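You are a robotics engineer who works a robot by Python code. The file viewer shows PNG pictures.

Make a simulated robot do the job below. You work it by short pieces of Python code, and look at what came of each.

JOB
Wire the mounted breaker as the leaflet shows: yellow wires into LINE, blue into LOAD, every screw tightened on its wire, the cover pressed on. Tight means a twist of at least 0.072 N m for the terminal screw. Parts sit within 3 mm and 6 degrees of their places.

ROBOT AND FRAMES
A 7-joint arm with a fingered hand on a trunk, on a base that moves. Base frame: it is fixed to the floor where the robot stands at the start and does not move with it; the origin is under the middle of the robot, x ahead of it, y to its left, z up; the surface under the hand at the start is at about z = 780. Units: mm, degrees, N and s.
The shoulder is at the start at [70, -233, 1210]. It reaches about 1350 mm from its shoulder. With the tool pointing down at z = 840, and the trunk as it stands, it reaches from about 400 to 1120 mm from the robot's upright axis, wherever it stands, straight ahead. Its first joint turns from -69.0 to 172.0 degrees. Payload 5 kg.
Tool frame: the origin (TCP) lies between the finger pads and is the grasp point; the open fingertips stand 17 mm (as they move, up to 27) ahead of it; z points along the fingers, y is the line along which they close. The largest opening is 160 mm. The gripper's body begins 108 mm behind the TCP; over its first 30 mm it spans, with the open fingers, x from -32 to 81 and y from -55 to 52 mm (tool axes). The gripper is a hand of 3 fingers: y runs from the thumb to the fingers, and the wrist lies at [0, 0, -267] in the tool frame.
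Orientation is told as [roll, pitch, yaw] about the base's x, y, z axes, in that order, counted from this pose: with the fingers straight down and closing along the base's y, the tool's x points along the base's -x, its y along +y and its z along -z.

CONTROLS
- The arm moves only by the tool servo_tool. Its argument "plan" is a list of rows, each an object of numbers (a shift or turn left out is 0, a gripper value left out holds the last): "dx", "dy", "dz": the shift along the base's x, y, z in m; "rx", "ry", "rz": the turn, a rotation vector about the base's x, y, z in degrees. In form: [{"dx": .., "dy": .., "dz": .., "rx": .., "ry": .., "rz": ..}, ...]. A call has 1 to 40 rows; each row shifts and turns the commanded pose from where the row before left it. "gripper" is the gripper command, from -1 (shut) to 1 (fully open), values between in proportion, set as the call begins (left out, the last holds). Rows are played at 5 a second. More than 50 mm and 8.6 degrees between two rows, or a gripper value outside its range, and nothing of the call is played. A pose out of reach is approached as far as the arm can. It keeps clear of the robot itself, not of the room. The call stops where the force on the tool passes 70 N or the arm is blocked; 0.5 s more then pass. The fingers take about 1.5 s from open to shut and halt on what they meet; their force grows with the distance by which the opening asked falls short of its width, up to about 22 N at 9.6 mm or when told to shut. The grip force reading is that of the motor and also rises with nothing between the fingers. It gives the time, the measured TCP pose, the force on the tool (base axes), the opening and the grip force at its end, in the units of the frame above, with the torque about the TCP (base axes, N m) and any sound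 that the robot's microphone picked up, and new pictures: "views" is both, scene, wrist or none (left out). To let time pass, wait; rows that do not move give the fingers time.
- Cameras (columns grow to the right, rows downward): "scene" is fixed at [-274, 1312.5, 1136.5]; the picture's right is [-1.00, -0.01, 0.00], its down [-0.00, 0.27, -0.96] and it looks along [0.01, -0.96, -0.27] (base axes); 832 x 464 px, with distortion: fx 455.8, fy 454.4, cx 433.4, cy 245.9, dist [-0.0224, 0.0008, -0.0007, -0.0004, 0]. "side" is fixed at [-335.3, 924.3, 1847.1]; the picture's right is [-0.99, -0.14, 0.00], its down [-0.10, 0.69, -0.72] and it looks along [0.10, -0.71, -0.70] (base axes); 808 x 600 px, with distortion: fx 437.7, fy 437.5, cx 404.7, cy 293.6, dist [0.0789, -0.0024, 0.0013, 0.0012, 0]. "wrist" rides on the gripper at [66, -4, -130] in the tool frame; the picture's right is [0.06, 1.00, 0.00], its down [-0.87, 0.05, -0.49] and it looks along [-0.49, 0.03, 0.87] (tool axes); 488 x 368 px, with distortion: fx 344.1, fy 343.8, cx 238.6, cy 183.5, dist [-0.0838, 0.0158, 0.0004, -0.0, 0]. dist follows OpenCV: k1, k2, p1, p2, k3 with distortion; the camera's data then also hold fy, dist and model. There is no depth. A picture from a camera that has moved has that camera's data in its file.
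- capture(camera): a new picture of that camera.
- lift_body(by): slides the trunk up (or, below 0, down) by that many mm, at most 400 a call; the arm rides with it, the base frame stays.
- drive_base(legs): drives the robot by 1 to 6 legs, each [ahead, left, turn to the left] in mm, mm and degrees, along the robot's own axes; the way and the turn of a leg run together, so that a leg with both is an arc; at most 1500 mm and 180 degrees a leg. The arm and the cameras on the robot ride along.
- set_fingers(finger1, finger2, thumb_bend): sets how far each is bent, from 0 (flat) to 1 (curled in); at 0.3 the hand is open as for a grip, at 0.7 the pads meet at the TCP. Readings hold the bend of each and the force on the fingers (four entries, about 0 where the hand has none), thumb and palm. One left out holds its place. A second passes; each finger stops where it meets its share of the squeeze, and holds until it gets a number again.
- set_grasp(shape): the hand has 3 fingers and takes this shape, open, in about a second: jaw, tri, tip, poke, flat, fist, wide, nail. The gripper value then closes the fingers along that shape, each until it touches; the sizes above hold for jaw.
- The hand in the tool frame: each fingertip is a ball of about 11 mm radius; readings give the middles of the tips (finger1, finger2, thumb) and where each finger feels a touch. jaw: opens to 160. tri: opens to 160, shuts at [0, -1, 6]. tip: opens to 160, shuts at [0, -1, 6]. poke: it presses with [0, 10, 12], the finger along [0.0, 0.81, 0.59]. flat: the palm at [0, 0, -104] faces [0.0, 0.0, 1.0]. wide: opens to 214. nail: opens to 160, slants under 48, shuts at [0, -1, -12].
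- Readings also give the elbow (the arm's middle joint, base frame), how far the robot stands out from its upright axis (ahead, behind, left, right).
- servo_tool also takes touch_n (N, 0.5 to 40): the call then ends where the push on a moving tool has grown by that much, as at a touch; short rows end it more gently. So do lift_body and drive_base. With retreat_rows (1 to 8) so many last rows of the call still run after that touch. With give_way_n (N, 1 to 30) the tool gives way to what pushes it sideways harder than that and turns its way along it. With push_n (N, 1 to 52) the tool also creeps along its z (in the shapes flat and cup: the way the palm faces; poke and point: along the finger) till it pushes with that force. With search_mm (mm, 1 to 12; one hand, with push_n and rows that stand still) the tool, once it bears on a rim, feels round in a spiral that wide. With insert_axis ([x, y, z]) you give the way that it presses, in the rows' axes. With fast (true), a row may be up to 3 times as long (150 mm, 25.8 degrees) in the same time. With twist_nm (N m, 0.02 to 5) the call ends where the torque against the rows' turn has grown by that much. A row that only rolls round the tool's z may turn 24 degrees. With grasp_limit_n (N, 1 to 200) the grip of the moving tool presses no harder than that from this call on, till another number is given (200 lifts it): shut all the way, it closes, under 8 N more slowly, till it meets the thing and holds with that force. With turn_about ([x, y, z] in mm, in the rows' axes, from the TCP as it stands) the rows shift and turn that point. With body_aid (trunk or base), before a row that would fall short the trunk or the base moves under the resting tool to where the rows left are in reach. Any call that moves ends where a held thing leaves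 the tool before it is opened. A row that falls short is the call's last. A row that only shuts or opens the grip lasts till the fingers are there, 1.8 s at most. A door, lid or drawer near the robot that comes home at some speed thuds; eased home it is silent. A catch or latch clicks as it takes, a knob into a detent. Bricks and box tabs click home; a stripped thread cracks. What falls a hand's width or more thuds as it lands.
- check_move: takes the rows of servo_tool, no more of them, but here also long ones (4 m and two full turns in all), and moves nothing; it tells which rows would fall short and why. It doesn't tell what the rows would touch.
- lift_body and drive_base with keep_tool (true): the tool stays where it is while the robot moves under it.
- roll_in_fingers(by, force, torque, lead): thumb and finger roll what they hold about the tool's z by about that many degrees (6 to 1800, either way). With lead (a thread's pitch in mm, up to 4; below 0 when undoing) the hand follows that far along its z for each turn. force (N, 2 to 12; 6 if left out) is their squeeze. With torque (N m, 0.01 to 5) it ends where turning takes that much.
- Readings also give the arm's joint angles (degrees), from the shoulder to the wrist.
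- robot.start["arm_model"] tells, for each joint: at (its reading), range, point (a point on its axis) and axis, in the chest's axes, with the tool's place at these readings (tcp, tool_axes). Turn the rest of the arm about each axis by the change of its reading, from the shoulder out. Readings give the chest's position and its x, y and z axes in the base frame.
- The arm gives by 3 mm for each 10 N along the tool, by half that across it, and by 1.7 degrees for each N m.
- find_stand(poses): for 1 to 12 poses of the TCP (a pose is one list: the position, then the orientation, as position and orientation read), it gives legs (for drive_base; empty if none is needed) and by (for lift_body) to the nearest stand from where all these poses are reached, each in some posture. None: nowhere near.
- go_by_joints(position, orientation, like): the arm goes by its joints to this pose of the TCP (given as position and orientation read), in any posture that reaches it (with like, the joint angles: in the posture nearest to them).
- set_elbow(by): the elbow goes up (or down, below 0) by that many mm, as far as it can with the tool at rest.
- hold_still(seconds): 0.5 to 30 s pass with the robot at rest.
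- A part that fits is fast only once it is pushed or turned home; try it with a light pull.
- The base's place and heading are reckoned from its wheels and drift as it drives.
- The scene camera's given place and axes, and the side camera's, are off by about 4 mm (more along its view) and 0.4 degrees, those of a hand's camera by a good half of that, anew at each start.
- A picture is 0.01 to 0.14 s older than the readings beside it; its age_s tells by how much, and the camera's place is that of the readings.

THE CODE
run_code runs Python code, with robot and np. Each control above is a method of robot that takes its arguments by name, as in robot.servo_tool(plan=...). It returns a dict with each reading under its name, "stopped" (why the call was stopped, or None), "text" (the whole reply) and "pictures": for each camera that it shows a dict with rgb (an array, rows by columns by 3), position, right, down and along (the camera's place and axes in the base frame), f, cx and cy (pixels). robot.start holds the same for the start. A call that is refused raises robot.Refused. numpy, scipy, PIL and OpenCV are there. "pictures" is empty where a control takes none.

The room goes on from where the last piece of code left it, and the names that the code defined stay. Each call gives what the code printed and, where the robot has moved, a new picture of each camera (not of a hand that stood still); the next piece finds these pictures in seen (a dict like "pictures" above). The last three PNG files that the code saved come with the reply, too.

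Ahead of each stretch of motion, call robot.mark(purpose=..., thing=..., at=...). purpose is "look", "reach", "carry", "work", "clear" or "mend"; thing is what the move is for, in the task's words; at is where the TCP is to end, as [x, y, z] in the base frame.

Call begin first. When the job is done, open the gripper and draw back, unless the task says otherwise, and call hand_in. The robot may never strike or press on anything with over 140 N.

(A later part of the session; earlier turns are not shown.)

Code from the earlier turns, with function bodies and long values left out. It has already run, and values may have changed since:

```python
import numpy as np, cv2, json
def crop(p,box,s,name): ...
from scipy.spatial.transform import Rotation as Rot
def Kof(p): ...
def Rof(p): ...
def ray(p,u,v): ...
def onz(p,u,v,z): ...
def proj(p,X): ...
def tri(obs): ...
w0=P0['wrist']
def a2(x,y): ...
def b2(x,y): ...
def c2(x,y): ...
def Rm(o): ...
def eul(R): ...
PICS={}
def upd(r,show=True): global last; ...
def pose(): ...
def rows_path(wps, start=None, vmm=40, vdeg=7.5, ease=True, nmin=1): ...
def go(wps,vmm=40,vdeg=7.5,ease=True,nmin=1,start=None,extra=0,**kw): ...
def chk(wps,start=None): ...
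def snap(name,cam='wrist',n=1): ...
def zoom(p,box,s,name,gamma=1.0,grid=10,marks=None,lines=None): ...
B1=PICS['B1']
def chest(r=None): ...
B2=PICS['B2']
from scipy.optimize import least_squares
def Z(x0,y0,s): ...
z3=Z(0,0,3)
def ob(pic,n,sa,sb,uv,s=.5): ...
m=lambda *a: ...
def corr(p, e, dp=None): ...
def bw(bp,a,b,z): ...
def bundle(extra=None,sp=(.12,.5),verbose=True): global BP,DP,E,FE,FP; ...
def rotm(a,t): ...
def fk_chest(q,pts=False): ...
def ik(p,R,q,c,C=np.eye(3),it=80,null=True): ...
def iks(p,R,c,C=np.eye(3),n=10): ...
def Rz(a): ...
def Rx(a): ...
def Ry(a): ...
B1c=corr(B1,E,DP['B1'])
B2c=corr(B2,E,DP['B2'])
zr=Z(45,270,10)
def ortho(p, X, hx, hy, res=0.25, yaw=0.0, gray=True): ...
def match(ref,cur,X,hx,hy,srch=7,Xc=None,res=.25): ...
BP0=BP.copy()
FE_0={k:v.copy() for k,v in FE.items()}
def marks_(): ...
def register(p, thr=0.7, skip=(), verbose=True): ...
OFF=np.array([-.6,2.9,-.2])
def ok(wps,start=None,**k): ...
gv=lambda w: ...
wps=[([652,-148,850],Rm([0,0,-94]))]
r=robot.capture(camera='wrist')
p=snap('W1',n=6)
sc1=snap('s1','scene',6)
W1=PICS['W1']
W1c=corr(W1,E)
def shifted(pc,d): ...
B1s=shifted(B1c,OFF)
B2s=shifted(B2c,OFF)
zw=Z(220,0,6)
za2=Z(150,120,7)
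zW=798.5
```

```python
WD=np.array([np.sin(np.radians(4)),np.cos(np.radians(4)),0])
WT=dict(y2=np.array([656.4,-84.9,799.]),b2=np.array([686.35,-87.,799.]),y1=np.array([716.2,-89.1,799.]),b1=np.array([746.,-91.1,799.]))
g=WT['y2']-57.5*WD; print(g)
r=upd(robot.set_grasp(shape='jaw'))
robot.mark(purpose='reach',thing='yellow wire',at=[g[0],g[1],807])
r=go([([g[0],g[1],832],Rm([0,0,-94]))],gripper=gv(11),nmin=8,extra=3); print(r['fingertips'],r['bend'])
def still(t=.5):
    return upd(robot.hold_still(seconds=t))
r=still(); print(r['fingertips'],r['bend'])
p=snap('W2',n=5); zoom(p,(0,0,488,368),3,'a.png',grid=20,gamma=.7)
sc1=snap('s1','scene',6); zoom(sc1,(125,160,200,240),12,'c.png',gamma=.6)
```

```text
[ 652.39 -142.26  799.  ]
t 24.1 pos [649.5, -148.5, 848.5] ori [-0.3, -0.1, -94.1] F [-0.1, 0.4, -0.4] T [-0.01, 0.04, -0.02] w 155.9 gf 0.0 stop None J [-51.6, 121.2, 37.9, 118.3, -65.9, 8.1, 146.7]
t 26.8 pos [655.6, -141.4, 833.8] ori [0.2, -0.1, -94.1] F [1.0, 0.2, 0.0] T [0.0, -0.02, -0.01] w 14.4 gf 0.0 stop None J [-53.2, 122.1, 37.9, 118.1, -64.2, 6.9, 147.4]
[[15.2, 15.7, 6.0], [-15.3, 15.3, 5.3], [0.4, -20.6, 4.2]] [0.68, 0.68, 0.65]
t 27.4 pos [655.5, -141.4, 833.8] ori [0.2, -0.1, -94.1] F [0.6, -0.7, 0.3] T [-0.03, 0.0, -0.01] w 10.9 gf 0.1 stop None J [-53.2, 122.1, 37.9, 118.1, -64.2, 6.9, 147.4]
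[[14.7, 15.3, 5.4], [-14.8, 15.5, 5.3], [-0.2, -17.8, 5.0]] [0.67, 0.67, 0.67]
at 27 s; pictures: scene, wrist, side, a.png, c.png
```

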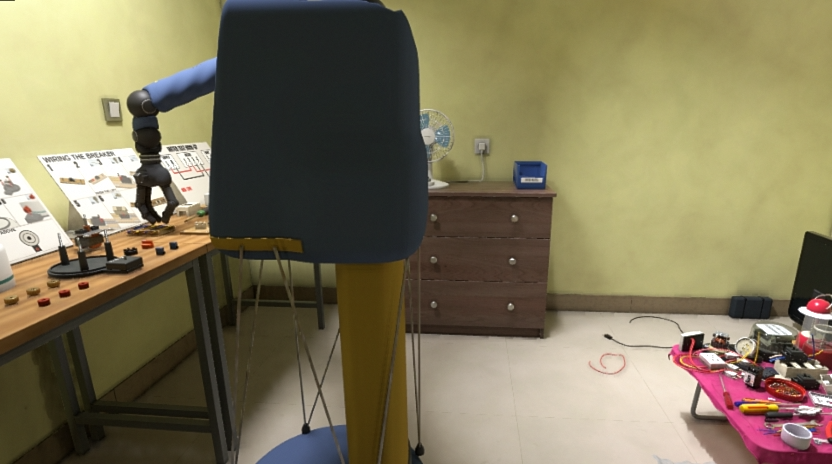

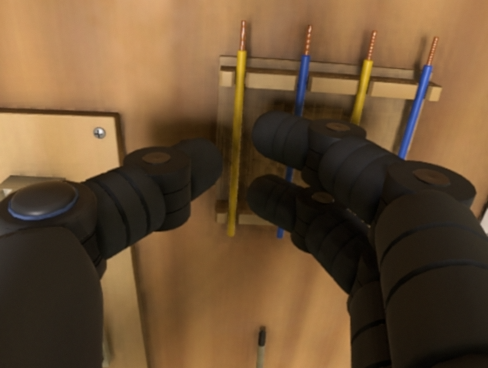

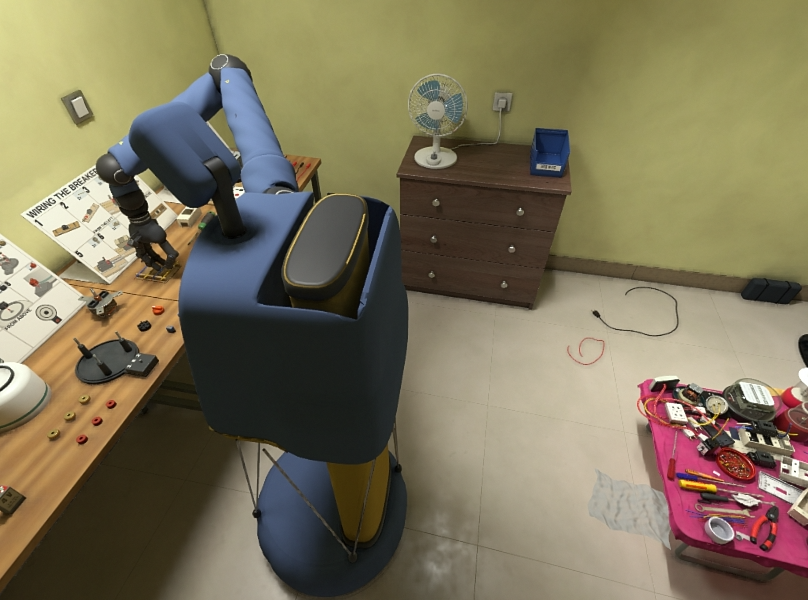

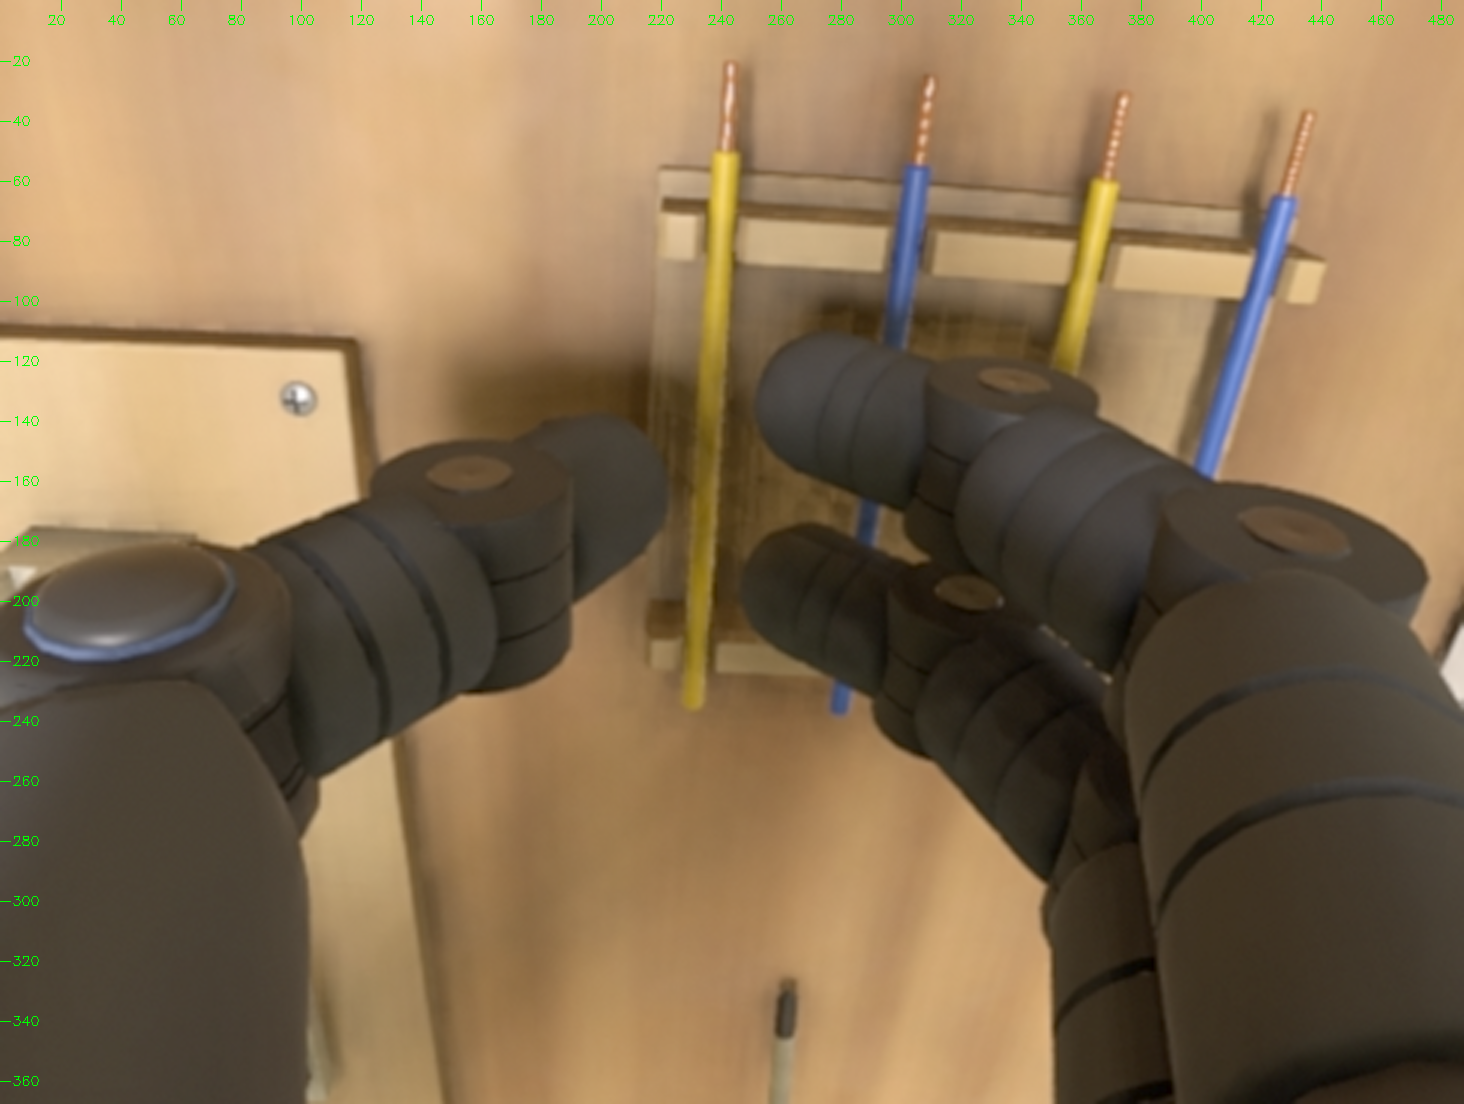

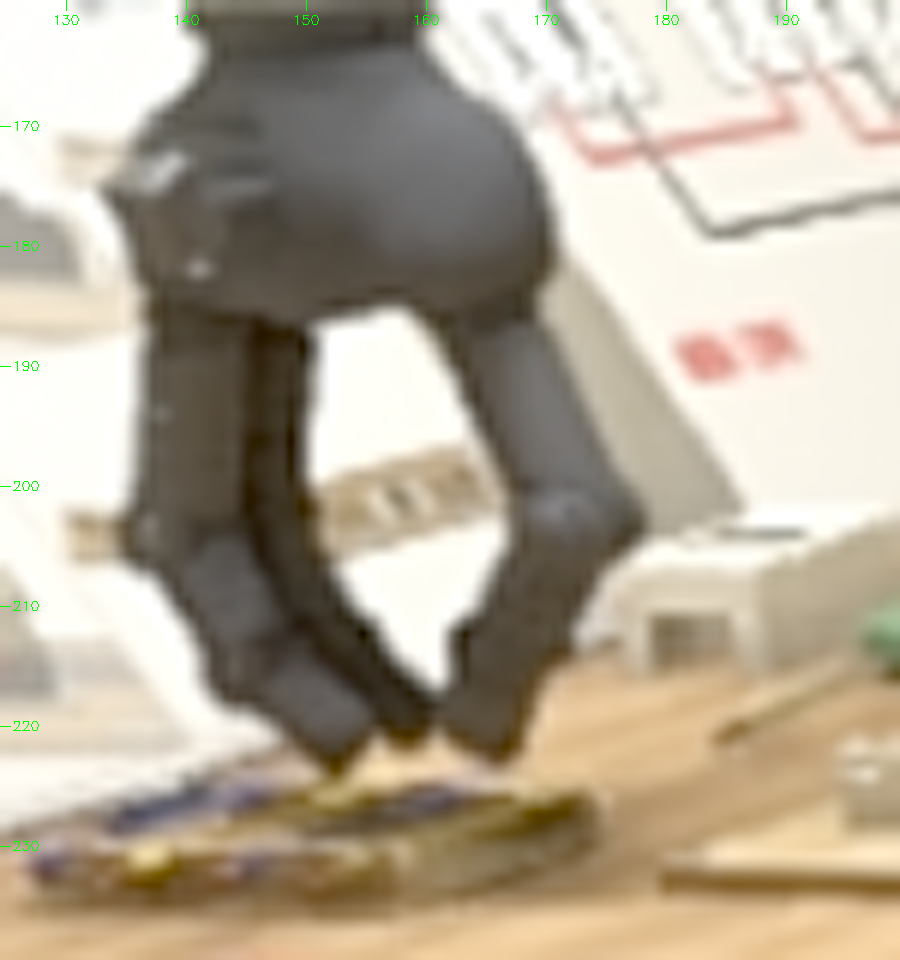

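```python
def toolcam(p,e=None):
    # camera expressed in the tool frame
    q=corr(p,E if e is None else e); R=Rm(p['ori']); t=dict(q)
    t['position']=R.T@(q['position']-p['tcp'])
    for k in('right','down','along'): t[k]=R.T@q[k]
    return t
def sil(tc,c,r=11.,angs=np.arange(0,361,10)):
    v=np.array(c)-tc['position']; D=np.linalg.norm(v); v=v/D
    a=Rof(tc)[0]-v*(Rof(tc)[0]@v); a/=np.linalg.norm(a); b=np.cross(v,a)
    t=np.radians(angs); cc=np.array(c)-v*r*r/D; rr=r*np.sqrt(1-(r/D)**2)
    return proj(tc,cc+rr*(np.outer(np.cos(t),a)+np.outer(np.sin(t),b)))
W2=PICS['W2']; tc=toolcam(W2); print(tc['position'],toolcam(W2,np.zeros(6))['position'],toolcam(W1,np.zeros(6))['position'],toolcam(B1,np.zeros(6))['position'])
tips=[[15,15.5,5.5],[-15,15.5,5.5],[0,-17.7,5.0]]
zoom(W2,(160,100,320,240),8,'a.png',gamma=.5,lines=[sil(tc,c) for c in tips])
zoom(w0,(0,110,90,210),8,'b.png',gamma=.5,lines=[sil(tc,[0,-92,5.3])])
zoom(w0,(390,110,488,240),8,'c.png',gamma=.5,lines=[sil(tc,c) for c in ([15,90.3,6.2],[-15,90.3,6.2])])
W2c=corr(W2,E)
for n,a in dict(y2tip=(731,62),y2ins=(726,152),y2tail=(692,706),b1tip=(1310,111),b1ins=(1284,197)).items(): print(n,onz(W2c,*z3(*a),799))
```

```text
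[  65.95   -5.55 -131.98] [  64.4    -5.68 -132.03] [  66.24   -4.85 -131.29] [  65.41   -2.92 -130.87]
y2tip [656.94 -86.37 799.  ]
y2ins [656.07 -99.3  799.  ]
y2tail [ 648.14 -206.3   799.  ]
b1tip [746.74 -92.85 799.  ]
b1ins [ 745.57 -106.02  799.  ]
at 27 s; pictures: a.png, b.png, c.png
```

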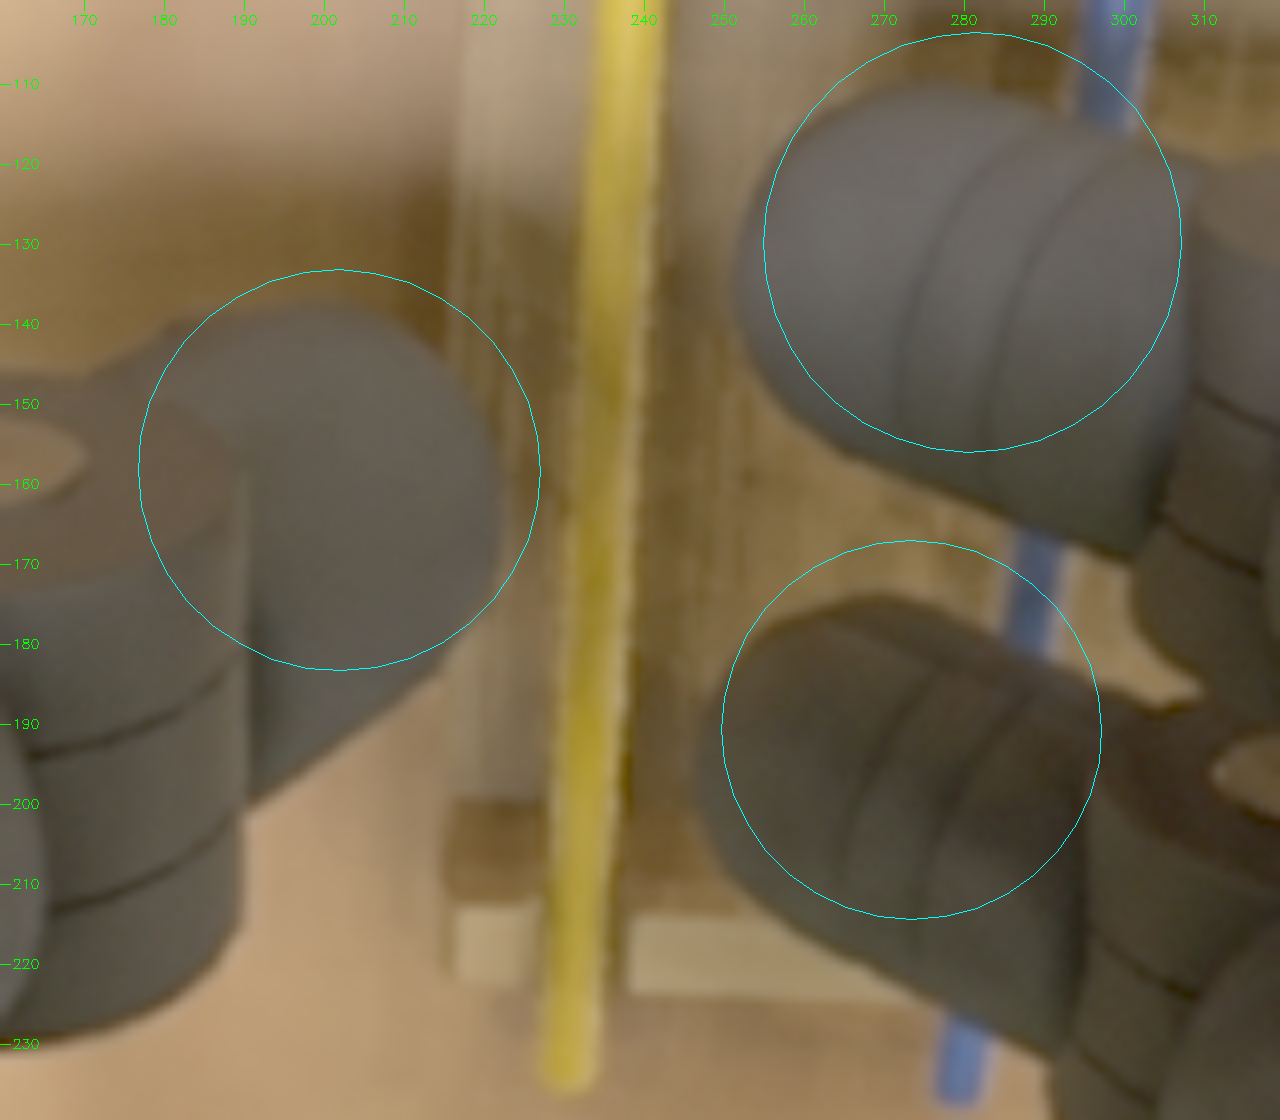

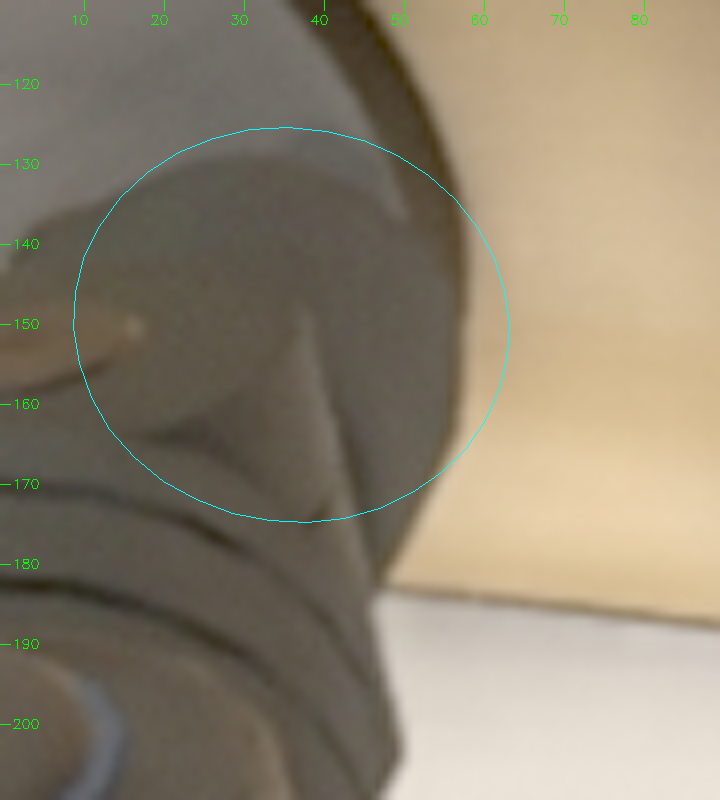

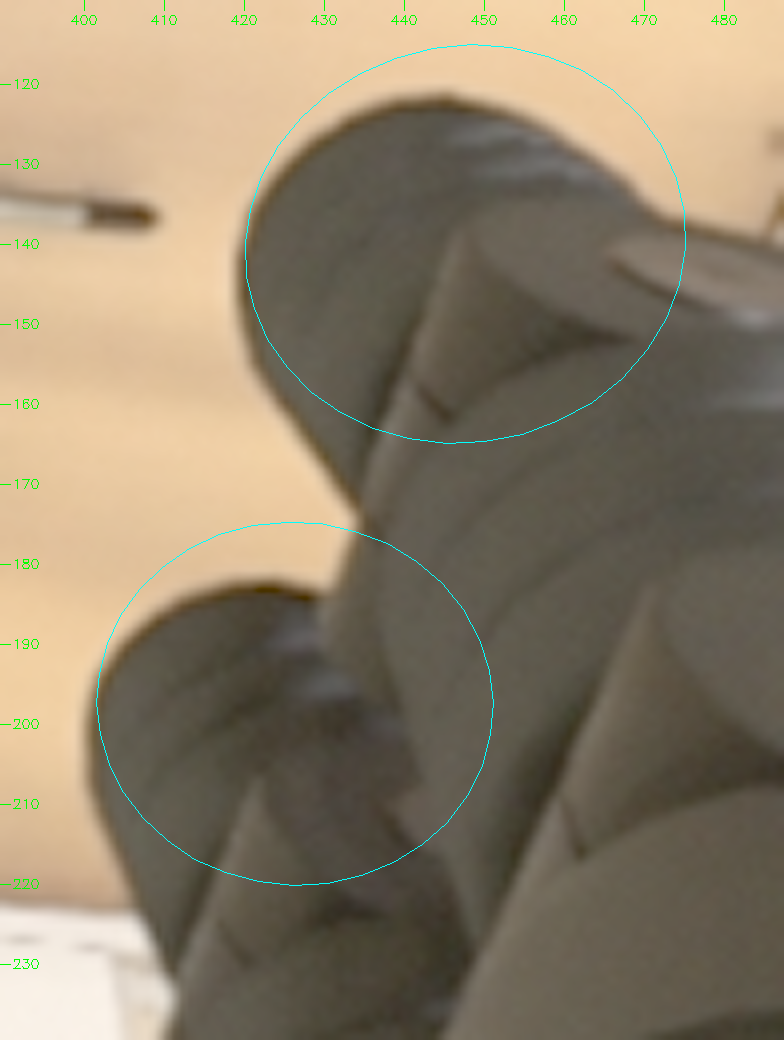

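```python
from scipy.ndimage import map_coordinates, gaussian_filter1d
for k,p in PICS.items():
    if p['rgb'].shape[0]==368:
        t=toolcam(p,np.zeros(6)); print(k,t['position'],np.round(Rof(t)[0],4),np.round(Rof(t)[2],4))
ts=[toolcam(p,np.zeros(6)) for p in PICS.values() if p['rgb'].shape[0]==368]
RC0=Rot.from_matrix([Rof(t) for t in ts]).mean().as_matrix(); PC0=np.array([66,-4,-130.])
print(RC0,np.mean([t['position'] for t in ts],0),[np.degrees(Rot.from_matrix(Rof(t)@RC0.T).as_rotvec()) for t in ts])
def camT(e):
    t=dict(w0); t['right'],t['down'],t['along']=RC0; t['position']=PC0; t.pop('rgb'); return corr(t,e)
def edgepts(p,tc,c,a0,a1,r=10.6,w=5):
    an=np.arange(a0,a1+1,8); Pp=sil(tc,c,r,an); cen=proj(tc,c); g=p['rgb'].astype(float)[...,0]; out=[]
    for q in Pp:
        n=(q-cen)/np.linalg.norm(q-cen); s=np.arange(-w,w+.01,.1); pr=map_coordinates(g,[q[1]+s*n[1],q[0]+s*n[0]],order=3,mode='nearest')
        d=gaussian_filter1d(pr,4,order=1); i=np.argmax(d)
        if 2<i<len(s)-3 and d[i]>.8: out.append(q+s[i]*n)
    return out
tc=camT(E); EP=[]
for p,c,a0,a1 in [(W2,[15,15.5,5.5],125,280),(W2,[-15,15.5,5.5],125,215),(W2,[0,-17.7,5.0],-70,45),(B2,[0,-91.8,5.3],-90,30),(B2,[15,90.1,6.2],160,290),(B1,[-15,90.1,6.3],175,270),(B1,[0,-91.8,5.3],-90,30),(B1,[15,90.1,6.2],160,290)]:
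    pts=edgepts(p,tc,c,a0,a1); EP+=[(np.array(c),q,len(EP)) for q in pts]; print(len(pts))
def rsil(e,r):
    t=camT(e); out=[]
    for c,q,_ in EP:
        o,d=ray(t,*q); v=c-o; out.append(np.linalg.norm(v-d*(v@d))-r)
    return np.array(out)
s=least_squares(lambda x:np.r_[rsil(x[:6],x[6])/.5,(x[:3]-E[:3])/.15,(x[3:6]-E[3:])/[1,2,2.5]],np.r_[E,10.6],loss='soft_l1'); print(s.x,np.round(rsil(s.x[:6],s.x[6]),1))
```

```text
w0 [  67.23   -5.1  -130.18] [ 0.06  1.   -0.  ] [-0.49  0.03  0.87]
L1 [  65.45   -3.47 -131.22] [ 0.06  1.   -0.  ] [-0.49  0.03  0.87]
B1 [  65.41   -2.92 -130.87] [ 0.06  1.   -0.  ] [-0.49  0.03  0.87]
B2 [  64.56   -4.84 -130.28] [0.06 1.   0.  ] [-0.49  0.03  0.87]
B3 [  65.4    -4.61 -130.46] [0.06 1.   0.  ] [-0.49  0.03  0.87]
B4 [  65.41   -5.91 -131.7 ] [0.06 1.   0.  ] [-0.49  0.03  0.87]
W1 [  66.24   -4.85 -131.29] [ 0.06  1.   -0.  ] [-0.49  0.03  0.87]
W2 [  64.4    -5.68 -132.03] [0.06 1.   0.  ] [-0.49  0.03  0.87]
[[ 0.06  1.    0.  ]
 [-0.87  0.05 -0.49]
 [-0.49  0.03  0.87]] [  65.51   -4.67 -131.  ] [array([-0.03, -0.1 ,  0.05]), array([ 0.03,  0.01, -0.2 ]), array([-0.11, -0.01, -0.13]), array([0.02, 0.07, 0.15]), array([0.08, 0.02, 0.02]), array([-0.04,  0.17,  0.05]), array([ 0.03, -0.16,  0.05]), array([ 0.03,  0.01, -0.  ])]
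14
8
6
16
17
0
16
4
[ 0.15  0.02 -0.05  0.02 -1.29  0.08 10.88] [-0.3 -0.3 -0.1  0.   0.1  0.1  0.2  0.1  0.2  0.2  0.3  0.2  0.1 -0.  -0.2 -0.2 -0.1  0.1 -0.   0.  -0.1 -0.   0.6 -0.1  0.   0.4 -0.   0.1  0.4  0.2  0.2
  0.  -0.1 -0.  -0.1 -0.  -0.  -0.  -0.1 -0.1 -0.1  0.1  0.3  0.5 -0.3 -0.3 -0.1 -0.   0.   0.1  0.1  0.   0.  -0.  -0.1 -0.1 -0.1 -0.3 -0.4 -0.7 -0.9  0.3
  0.2  0.1 -0.  -0.1 -0.1 -0.2 -0.1 -0.1 -0.1 -0.2 -0.2 -0.1  0.1  0.3  0.4 -0.   0.1  0.1  0.2]
at 27 s; pictures: none, as the robot has not moved
```

```python
ET=s.x[:6].copy(); TC=camT(ET)
def camB(p,pos=None,R=None):
    R=Rm(p['ori']) if R is None else R; pos=p['tcp'] if pos is None else pos; q=dict(p)
    q['position']=pos+R@TC['position']
    for k in('right','down','along'): q[k]=R@TC[k]
    return q
def camM(p):
    a=corr(p,ET); b=camB(p); q=dict(p)
    q['position']=.5*(a['position']+b['position'])
    q['right'],q['down'],q['along']=Rot.from_matrix([Rof(a),Rof(b)]).mean().as_matrix(); return q
PW={'W1':{k:zw(*v) for k,v in dict(y2tip=(195,20),y2ins=(183,193),b1tip=(1281,115),b1ins=(1236,281)).items()},'W2':{k:z3(*v) for k,v in dict(y2tip=(731,62),y2ins=(726,152),b1tip=(1310,111),b1ins=(1284,197),y2tail=(692,706)).items()}}
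PW['W1']['y2tail']=za2(617,648)
for k in PW:
    for nm,cam in(('A',corr(PICS[k],ET)),('B',camB(PICS[k]))):
        o=np.array(cam['position']); X={n:onz(cam,*uv,799) for n,uv in PW[k].items()}
        sc_=90/np.linalg.norm(X['y2ins']-X['b1ins'])
        X2={n:o+(x-o)*sc_ for n,x in X.items()}
        print(k,nm,X['y2ins'],X['y2tail'],'| by 90 mm pitch',X2['y2ins'],X2['y2tail'],np.linalg.norm(X2['y2tip']-X2['y2tail']))
for k in('B1','B2','B3','B4'):
    for nm,cam in(('A',corr(PICS[k],ET)),('B',camB(PICS[k]))):
        Esave=E; E=np.zeros(6); print(k,nm,register(cam,verbose=False,skip=('plLOAD','bs1-1','bs-1-1'))); E=Esave
```

```text
W1 A [655.07 -98.25 799.  ] [ 648.02 -204.28  799.  ] | by 90 mm pitch [655.12 -98.45 796.92] [ 647.99 -205.71  796.92] 120.59824733107098
W1 B [655.47 -98.35 799.  ] [ 648.24 -203.57  799.  ] | by 90 mm pitch [655.56 -98.69 795.42] [ 648.19 -206.02  795.42] 120.69795463091845
W2 A [655.73 -99.67 799.  ] [ 648.15 -206.28  799.  ] | by 90 mm pitch [655.75 -99.85 797.79] [ 648.11 -207.24  797.79] 120.67113525856652
W2 B [657.52 -97.81 799.  ] [ 650.04 -203.08  799.  ] | by 90 mm pitch [657.55 -98.29 795.75] [ 649.93 -205.64  795.75] 120.62765796639006
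B1 A [-0.61  0.03 -0.21  0.5 ]
B1 B [ 0.4  -0.27 -0.62  0.62]
B2 A [ 0.01 -0.51  0.04 -0.01]
B2 B [ 1.01  1.11 -0.46 -0.11]
B3 A [ 1.27  0.25 -1.08  0.  ]
B3 B [ 1.87  1.18 -1.9  -0.  ]
B4 A [-0.56  2.09 -0.82  0.02]
B4 B [ 1.94  2.97 -2.68  0.03]
at 27 s; pictures: none, as the robot has not moved
```

```python
CMD=(np.array([655.0,-141.9,833.3]),Rm([0,0,-94]))
def apply(rows,start):
    p,R=start; p=p.copy()
    for r in rows:
        p=p+1000*np.array([r.get('dx',0),r.get('dy',0),r.get('dz',0)]); R=Rot.from_rotvec(np.radians([r.get('rx',0),r.get('ry',0),r.get('rz',0)])).as_matrix()@R
    return p,R
def play(rows,**kw):
    global CMD
    r=upd(robot.servo_tool(plan=rows,**kw))
    ex=[l for l in r['text'].split('\n') if l.split(':')[0] not in('clock','position','orientation','force','torque','grip_width','gripper_force','shape','bend','finger forces','fingertips','joint angles','elbow','trunk travel left (down, up)','robot x, y, heading','stands out','chest position','chest axes')]
    if ex: print('   >>',ex)
    new=apply(rows,CMD)
    if r['stopped'] or np.linalg.norm(new[0]-r['position'])>5 or 'push_n' in kw: CMD=pose(); print('   (commanded pose taken from the reading; off by',np.round(new[0]-r['position'],1),')')
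    else: CMD=new
    return r
def go(wps,vmm=40,vdeg=7.5,ease=True,nmin=1,extra=0,check=True,**kw):
    rows=rows_path(wps,CMD,vmm,vdeg,ease,nmin)
    if check:
        t=robot.check_move(plan=rows)['text']
        if not t.startswith('every row'): print(t); raise RuntimeError('not in reach')
    return play(rows+[dict(dx=0.)]*extra,**kw)
def rel(d,**kw): return go([(CMD[0]+np.array(d,float),CMD[1])],**kw)
r=rel([0,-1.3,-29],vmm=5,gripper=gv(7.8),touch_n=3); print(r['fingertips'],r['finger forces'])
p=snap('W3',n=4); zoom(p,(150,0,400,300),4,'a.png',gamma=.7)
```

```text
t 29.1 pos [654.0, -143.1, 805.8] ori [0.2, -0.1, -94.1] F [-0.7, -0.3, 1.1] T [-0.04, 0.0, 0.01] w 7.6 gf 0.0 stop None J [-53.8, 124.1, 33.5, 117.4, -59.2, 5.6, 147.6]
   >> ['touch: [[15.5, 27.7, 8.0], [-14.8, 27.7, 7.9], -]', "joints allow a turn about the tool's z of: [20.0, -320.0]"]
[[14.6, 14.5, 5.9], [-15.5, 14.2, 6.4], [0.5, -15.6, 5.1]] [0.6, 0.4, 0.1, 0.0, 0.0, 0.1]
at 29 s; pictures: scene, wrist, side, a.png
```

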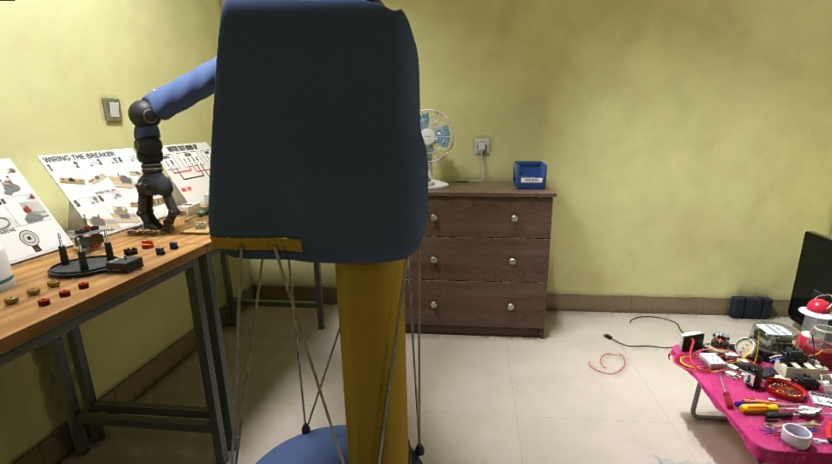

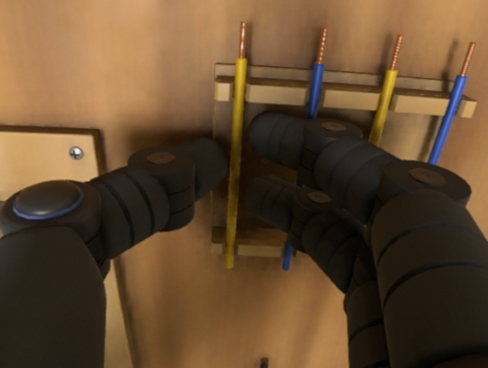

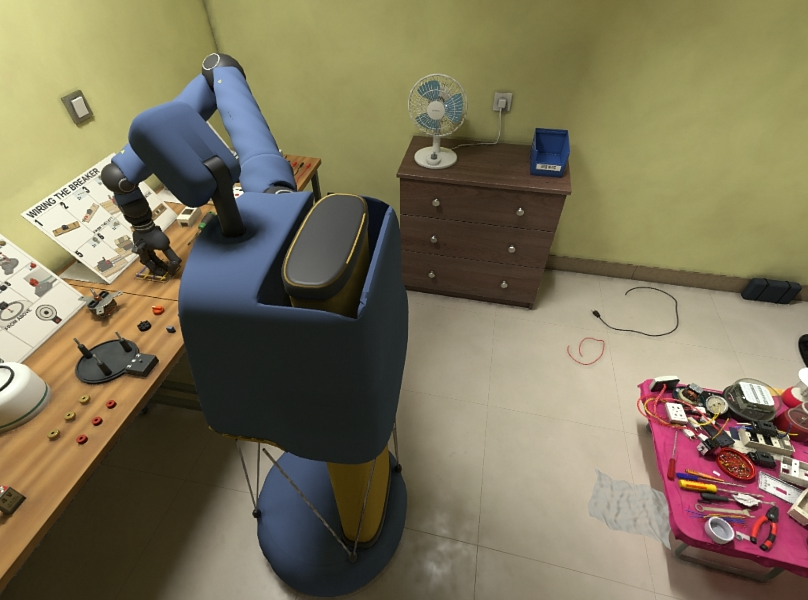

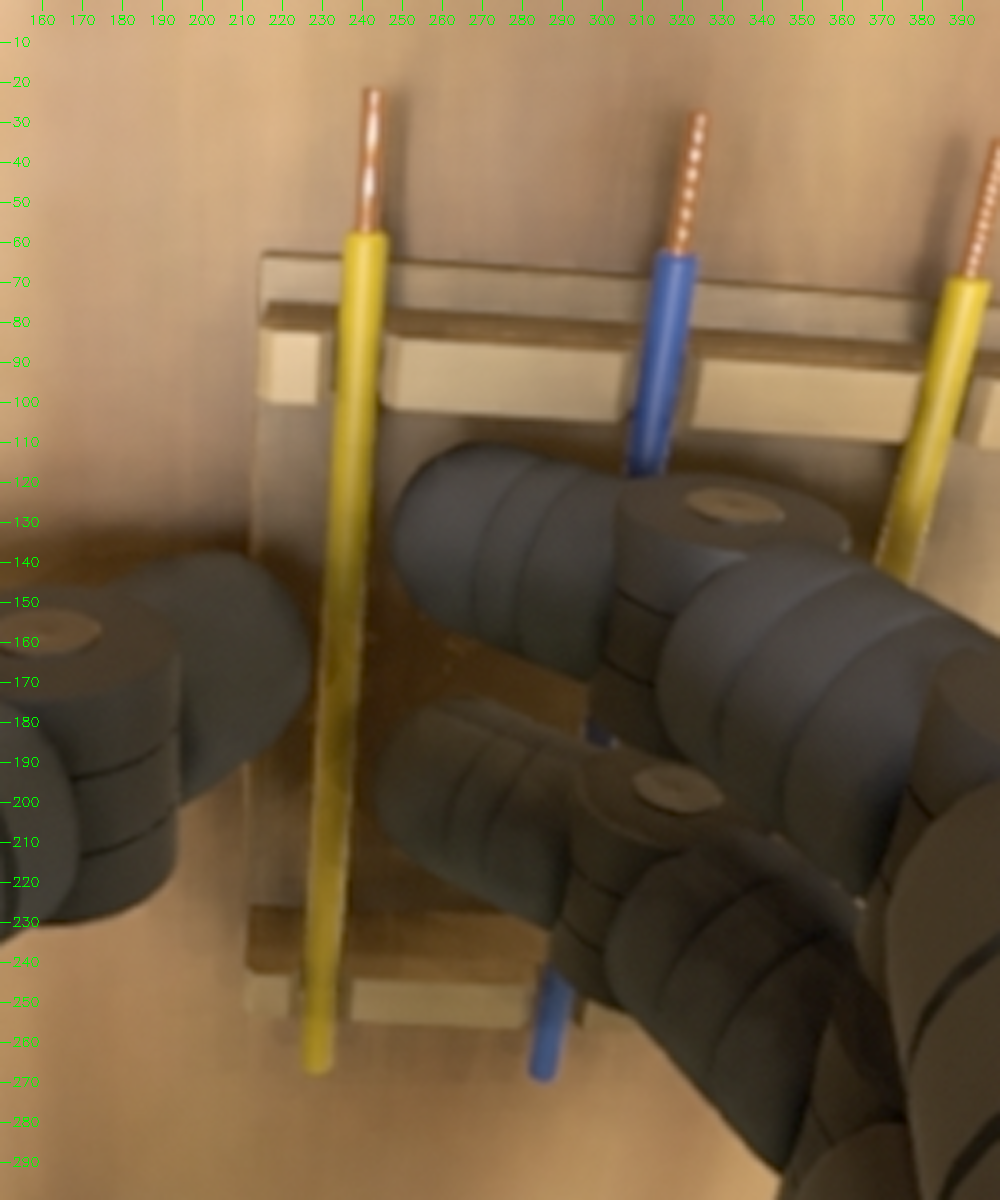

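```python
z4=Z(150,0,4)
def onT(uv,z):
    o,d=ray(TC,*uv); return o+d*(z-o[2])/d[2]
for z in(8,9.3): print(z,[onT(z4(*a),z) for a in((372,88),(366,233),(317,1068),(700,112),(543,1075))])
robot.mark(purpose='reach',thing='yellow wire',at=list(CMD[0]))
r=play([dict(dx=0.)]*2,gripper=-1,grasp_limit_n=12); print(r['fingertips'],r['finger forces'])
robot.mark(purpose='carry',thing='yellow wire',at=[655,-143,835])
r=rel([0,0,30],vmm=9); print(r['fingertips'],r['finger forces'])
p=snap('W4',n=4); zoom(p,(150,0,400,300),4,'a.png',gamma=.7)
```

```text
8 [array([57.71, -2.  ,  8.  ]), array([44.69, -1.71,  8.  ]), array([-62.13,  -1.37,   8.  ]), array([57.76, 28.54,  8.  ]), array([-61.63,  29.01,   8.  ])]
9.3 [array([57.62, -1.98,  9.3 ]), array([44.48, -1.69,  9.3 ]), array([-63.35,  -1.35,   9.3 ]), array([57.68, 28.85,  9.3 ]), array([-62.85,  29.32,   9.3 ])]
t 30.4 pos [653.6, -142.7, 805.3] ori [0.2, -0.1, -94.1] F [-0.4, 0.5, 0.5] T [-0.01, 0.04, 0.03] w 0.3 gf 12.0 stop None J [-53.9, 124.1, 33.5, 117.4, -59.1, 5.6, 147.6]
   >> ['mean force: [-0.4, 0.02, 0.56]', 'touch: [[14.7, 2.0, 8.1], [-15.6, 2.0, 7.6], [0.1, -1.8, 7.3]]', "joints allow a turn about the tool's z of: [20.0, -320.0]"]
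[[15.3, 10.4, 6.0], [-15.1, 10.4, 6.3], [-1.0, -10.8, 4.2]] [4.5, 4.5, 0.0, 0.0, 9.7, 0.0]
t 31.7 pos [653.6, -143.2, 835.0] ori [0.2, -0.1, -94.1] F [0.0, 0.1, 0.1] T [-0.04, 0.0, -0.01] w 0.3 gf 12.4 stop None J [-50.6, 123.7, 33.5, 118.3, -61.2, 7.7, 147.8]
   >> ['touch: [[15.4, 2.0, 7.5], [-15.2, 2.1, 8.1], [-1.1, -1.8, 7.6]]', "joints allow a turn about the tool's z of: [20.0, -320.0]"]
[[15.3, 10.4, 6.0], [-15.1, 10.4, 6.3], [-1.0, -10.8, 4.2]] [4.8, 4.7, 0.0, 0.0, 9.3, 0.0]
at 32 s; pictures: scene, wrist, side, a.png
```

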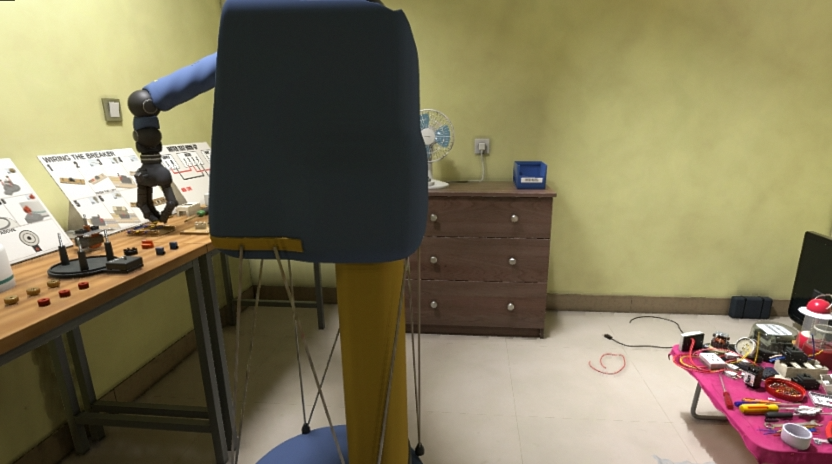

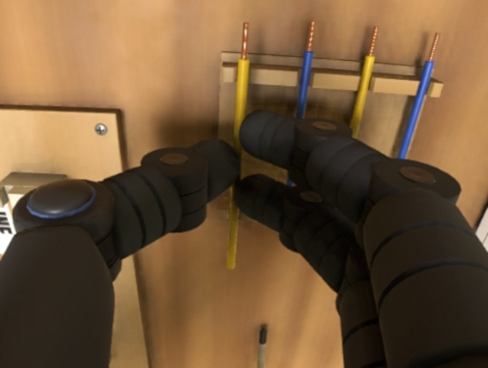

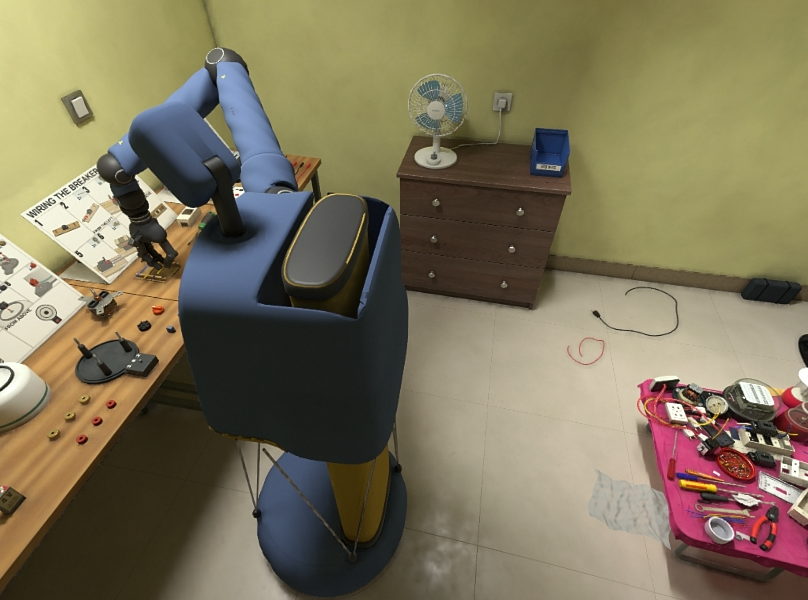

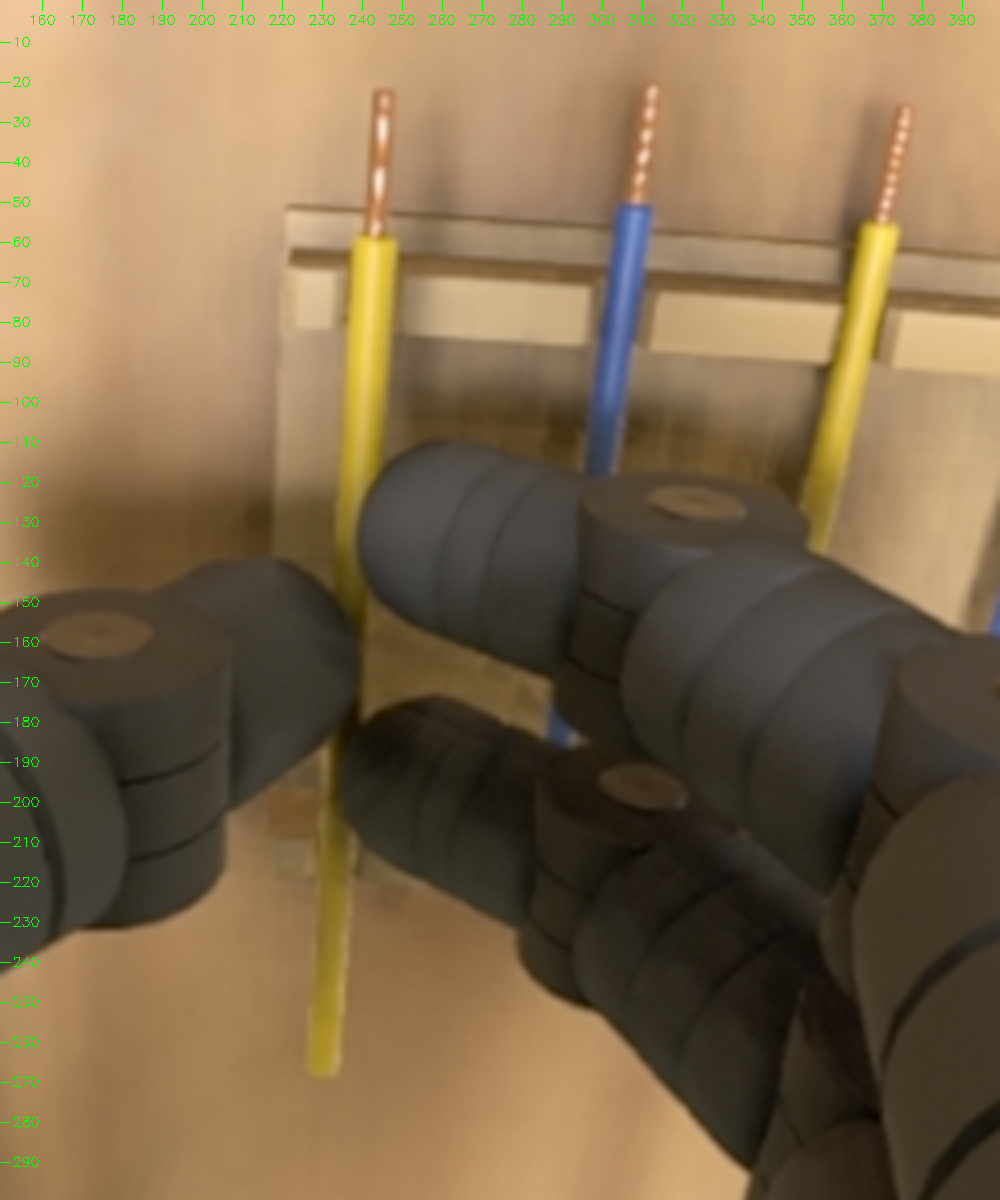

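```python
def wirefit(tip,ins,tail,zg,L=120.,Lb=13.):
    def f(x):
        d=np.array([1,x[3],x[4]]); d/=np.linalg.norm(d); T=x[:3]
        return np.r_[(proj(TC,T)-tip)/.6,(proj(TC,T-Lb*d)-ins)/.6,(proj(TC,T-L*d+[0,0,-2])-tail)/.5,((T-d*T[0]/d[0])[2]-zg)/.2]
    s=least_squares(f,[57,0,8,0,0]); d=np.array([1,s.x[3],s.x[4]]); d/=np.linalg.norm(d)
    print('tip',s.x[:3],'dir deg',np.degrees(s.x[3:]),'res',s.fun); return s.x[:3],d
print('on rack'); wirefit(z4(372,88),z4(366,233),z4(317,1076),8.2)
WTIP,WDIR=wirefit(z4(384,90),z4(375,237),z4(323,1078),8.2)
OFF=np.array([0.,2.5,-1.])
def bwo(a,b,z): return bw(BP0,a,b,z)+OFF
ZH=FE_0['hole'][2]; BF=FE_0['hole'][1]
def wirepose(s,a,b,dz,pitch,roll=0.,yaw=0.):
    ax=np.cross(WDIR,[1,0,0]); Rc=Rot.from_rotvec(ax).as_matrix()
    R=Rz(BP0[2]+yaw)@Rx(s*pitch)@Ry(roll)@Rm([0,0,s*90])@Rc
    return bwo(a,s*b,ZH+dz)-R@WTIP,R
tgt=wirepose(1,9,BF+10,6,10); print(tgt[0],eul(tgt[1]))
robot.mark(purpose='carry',thing='yellow wire',at=list(wirepose(1,9,24,0,0)[0]))
r=go([([625,-150,862],Rm([0,0,-45])),([575,-170,868],Rm([0,0,25])),(tgt[0]+[3,3,18],Rz(-10)@tgt[1]),tgt],vdeg=8.2,vmm=25)
r=still()
p=snap('I1',n=4); zoom(p,(0,0,488,368),3,'a.png',grid=20,gamma=.7,marks=[proj(camB(p),bwo(sa*FE[n][0],FE[n][1],FE[n][2])) for n in('plateT','gO','gI','bs') for sa in(1,-1)])
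```

```text
on rack
tip [57.72 -1.9   7.79] dir deg [-0.28 -0.4 ] res [ 0.45  0.05 -0.53 -0.06  0.07  0.   -0.  ]
tip [57.51 -0.88  7.85] dir deg [-0.17 -0.34] res [ 0.01  0.52 -0.01 -0.54  0.01 -0.04 -0.07]
[ 542.43 -192.16  832.98] [  0.03 -10.34  85.76]
t 37.0 pos [541.3, -192.0, 833.3] ori [0.4, -10.5, 85.6] F [0.8, -0.7, 0.1] T [0.01, 0.02, 0.01] w 0.3 gf 11.8 stop None J [-27.1, 106.7, 12.8, 125.8, -61.6, 10.4, -42.4]
   >> ["joints allow a turn about the tool's z of: [210.0, -130.0]", 'heard: thud']
t 37.5 pos [541.1, -190.7, 834.0] ori [0.4, -10.5, 85.5] F [0.0, 0.2, 0.5] T [0.02, 0.01, 0.0] w 0.3 gf 12.5 stop None J [-27.2, 106.7, 12.8, 125.8, -61.6, 10.4, -42.3]
at 37 s; pictures: scene, wrist, side, a.png
```

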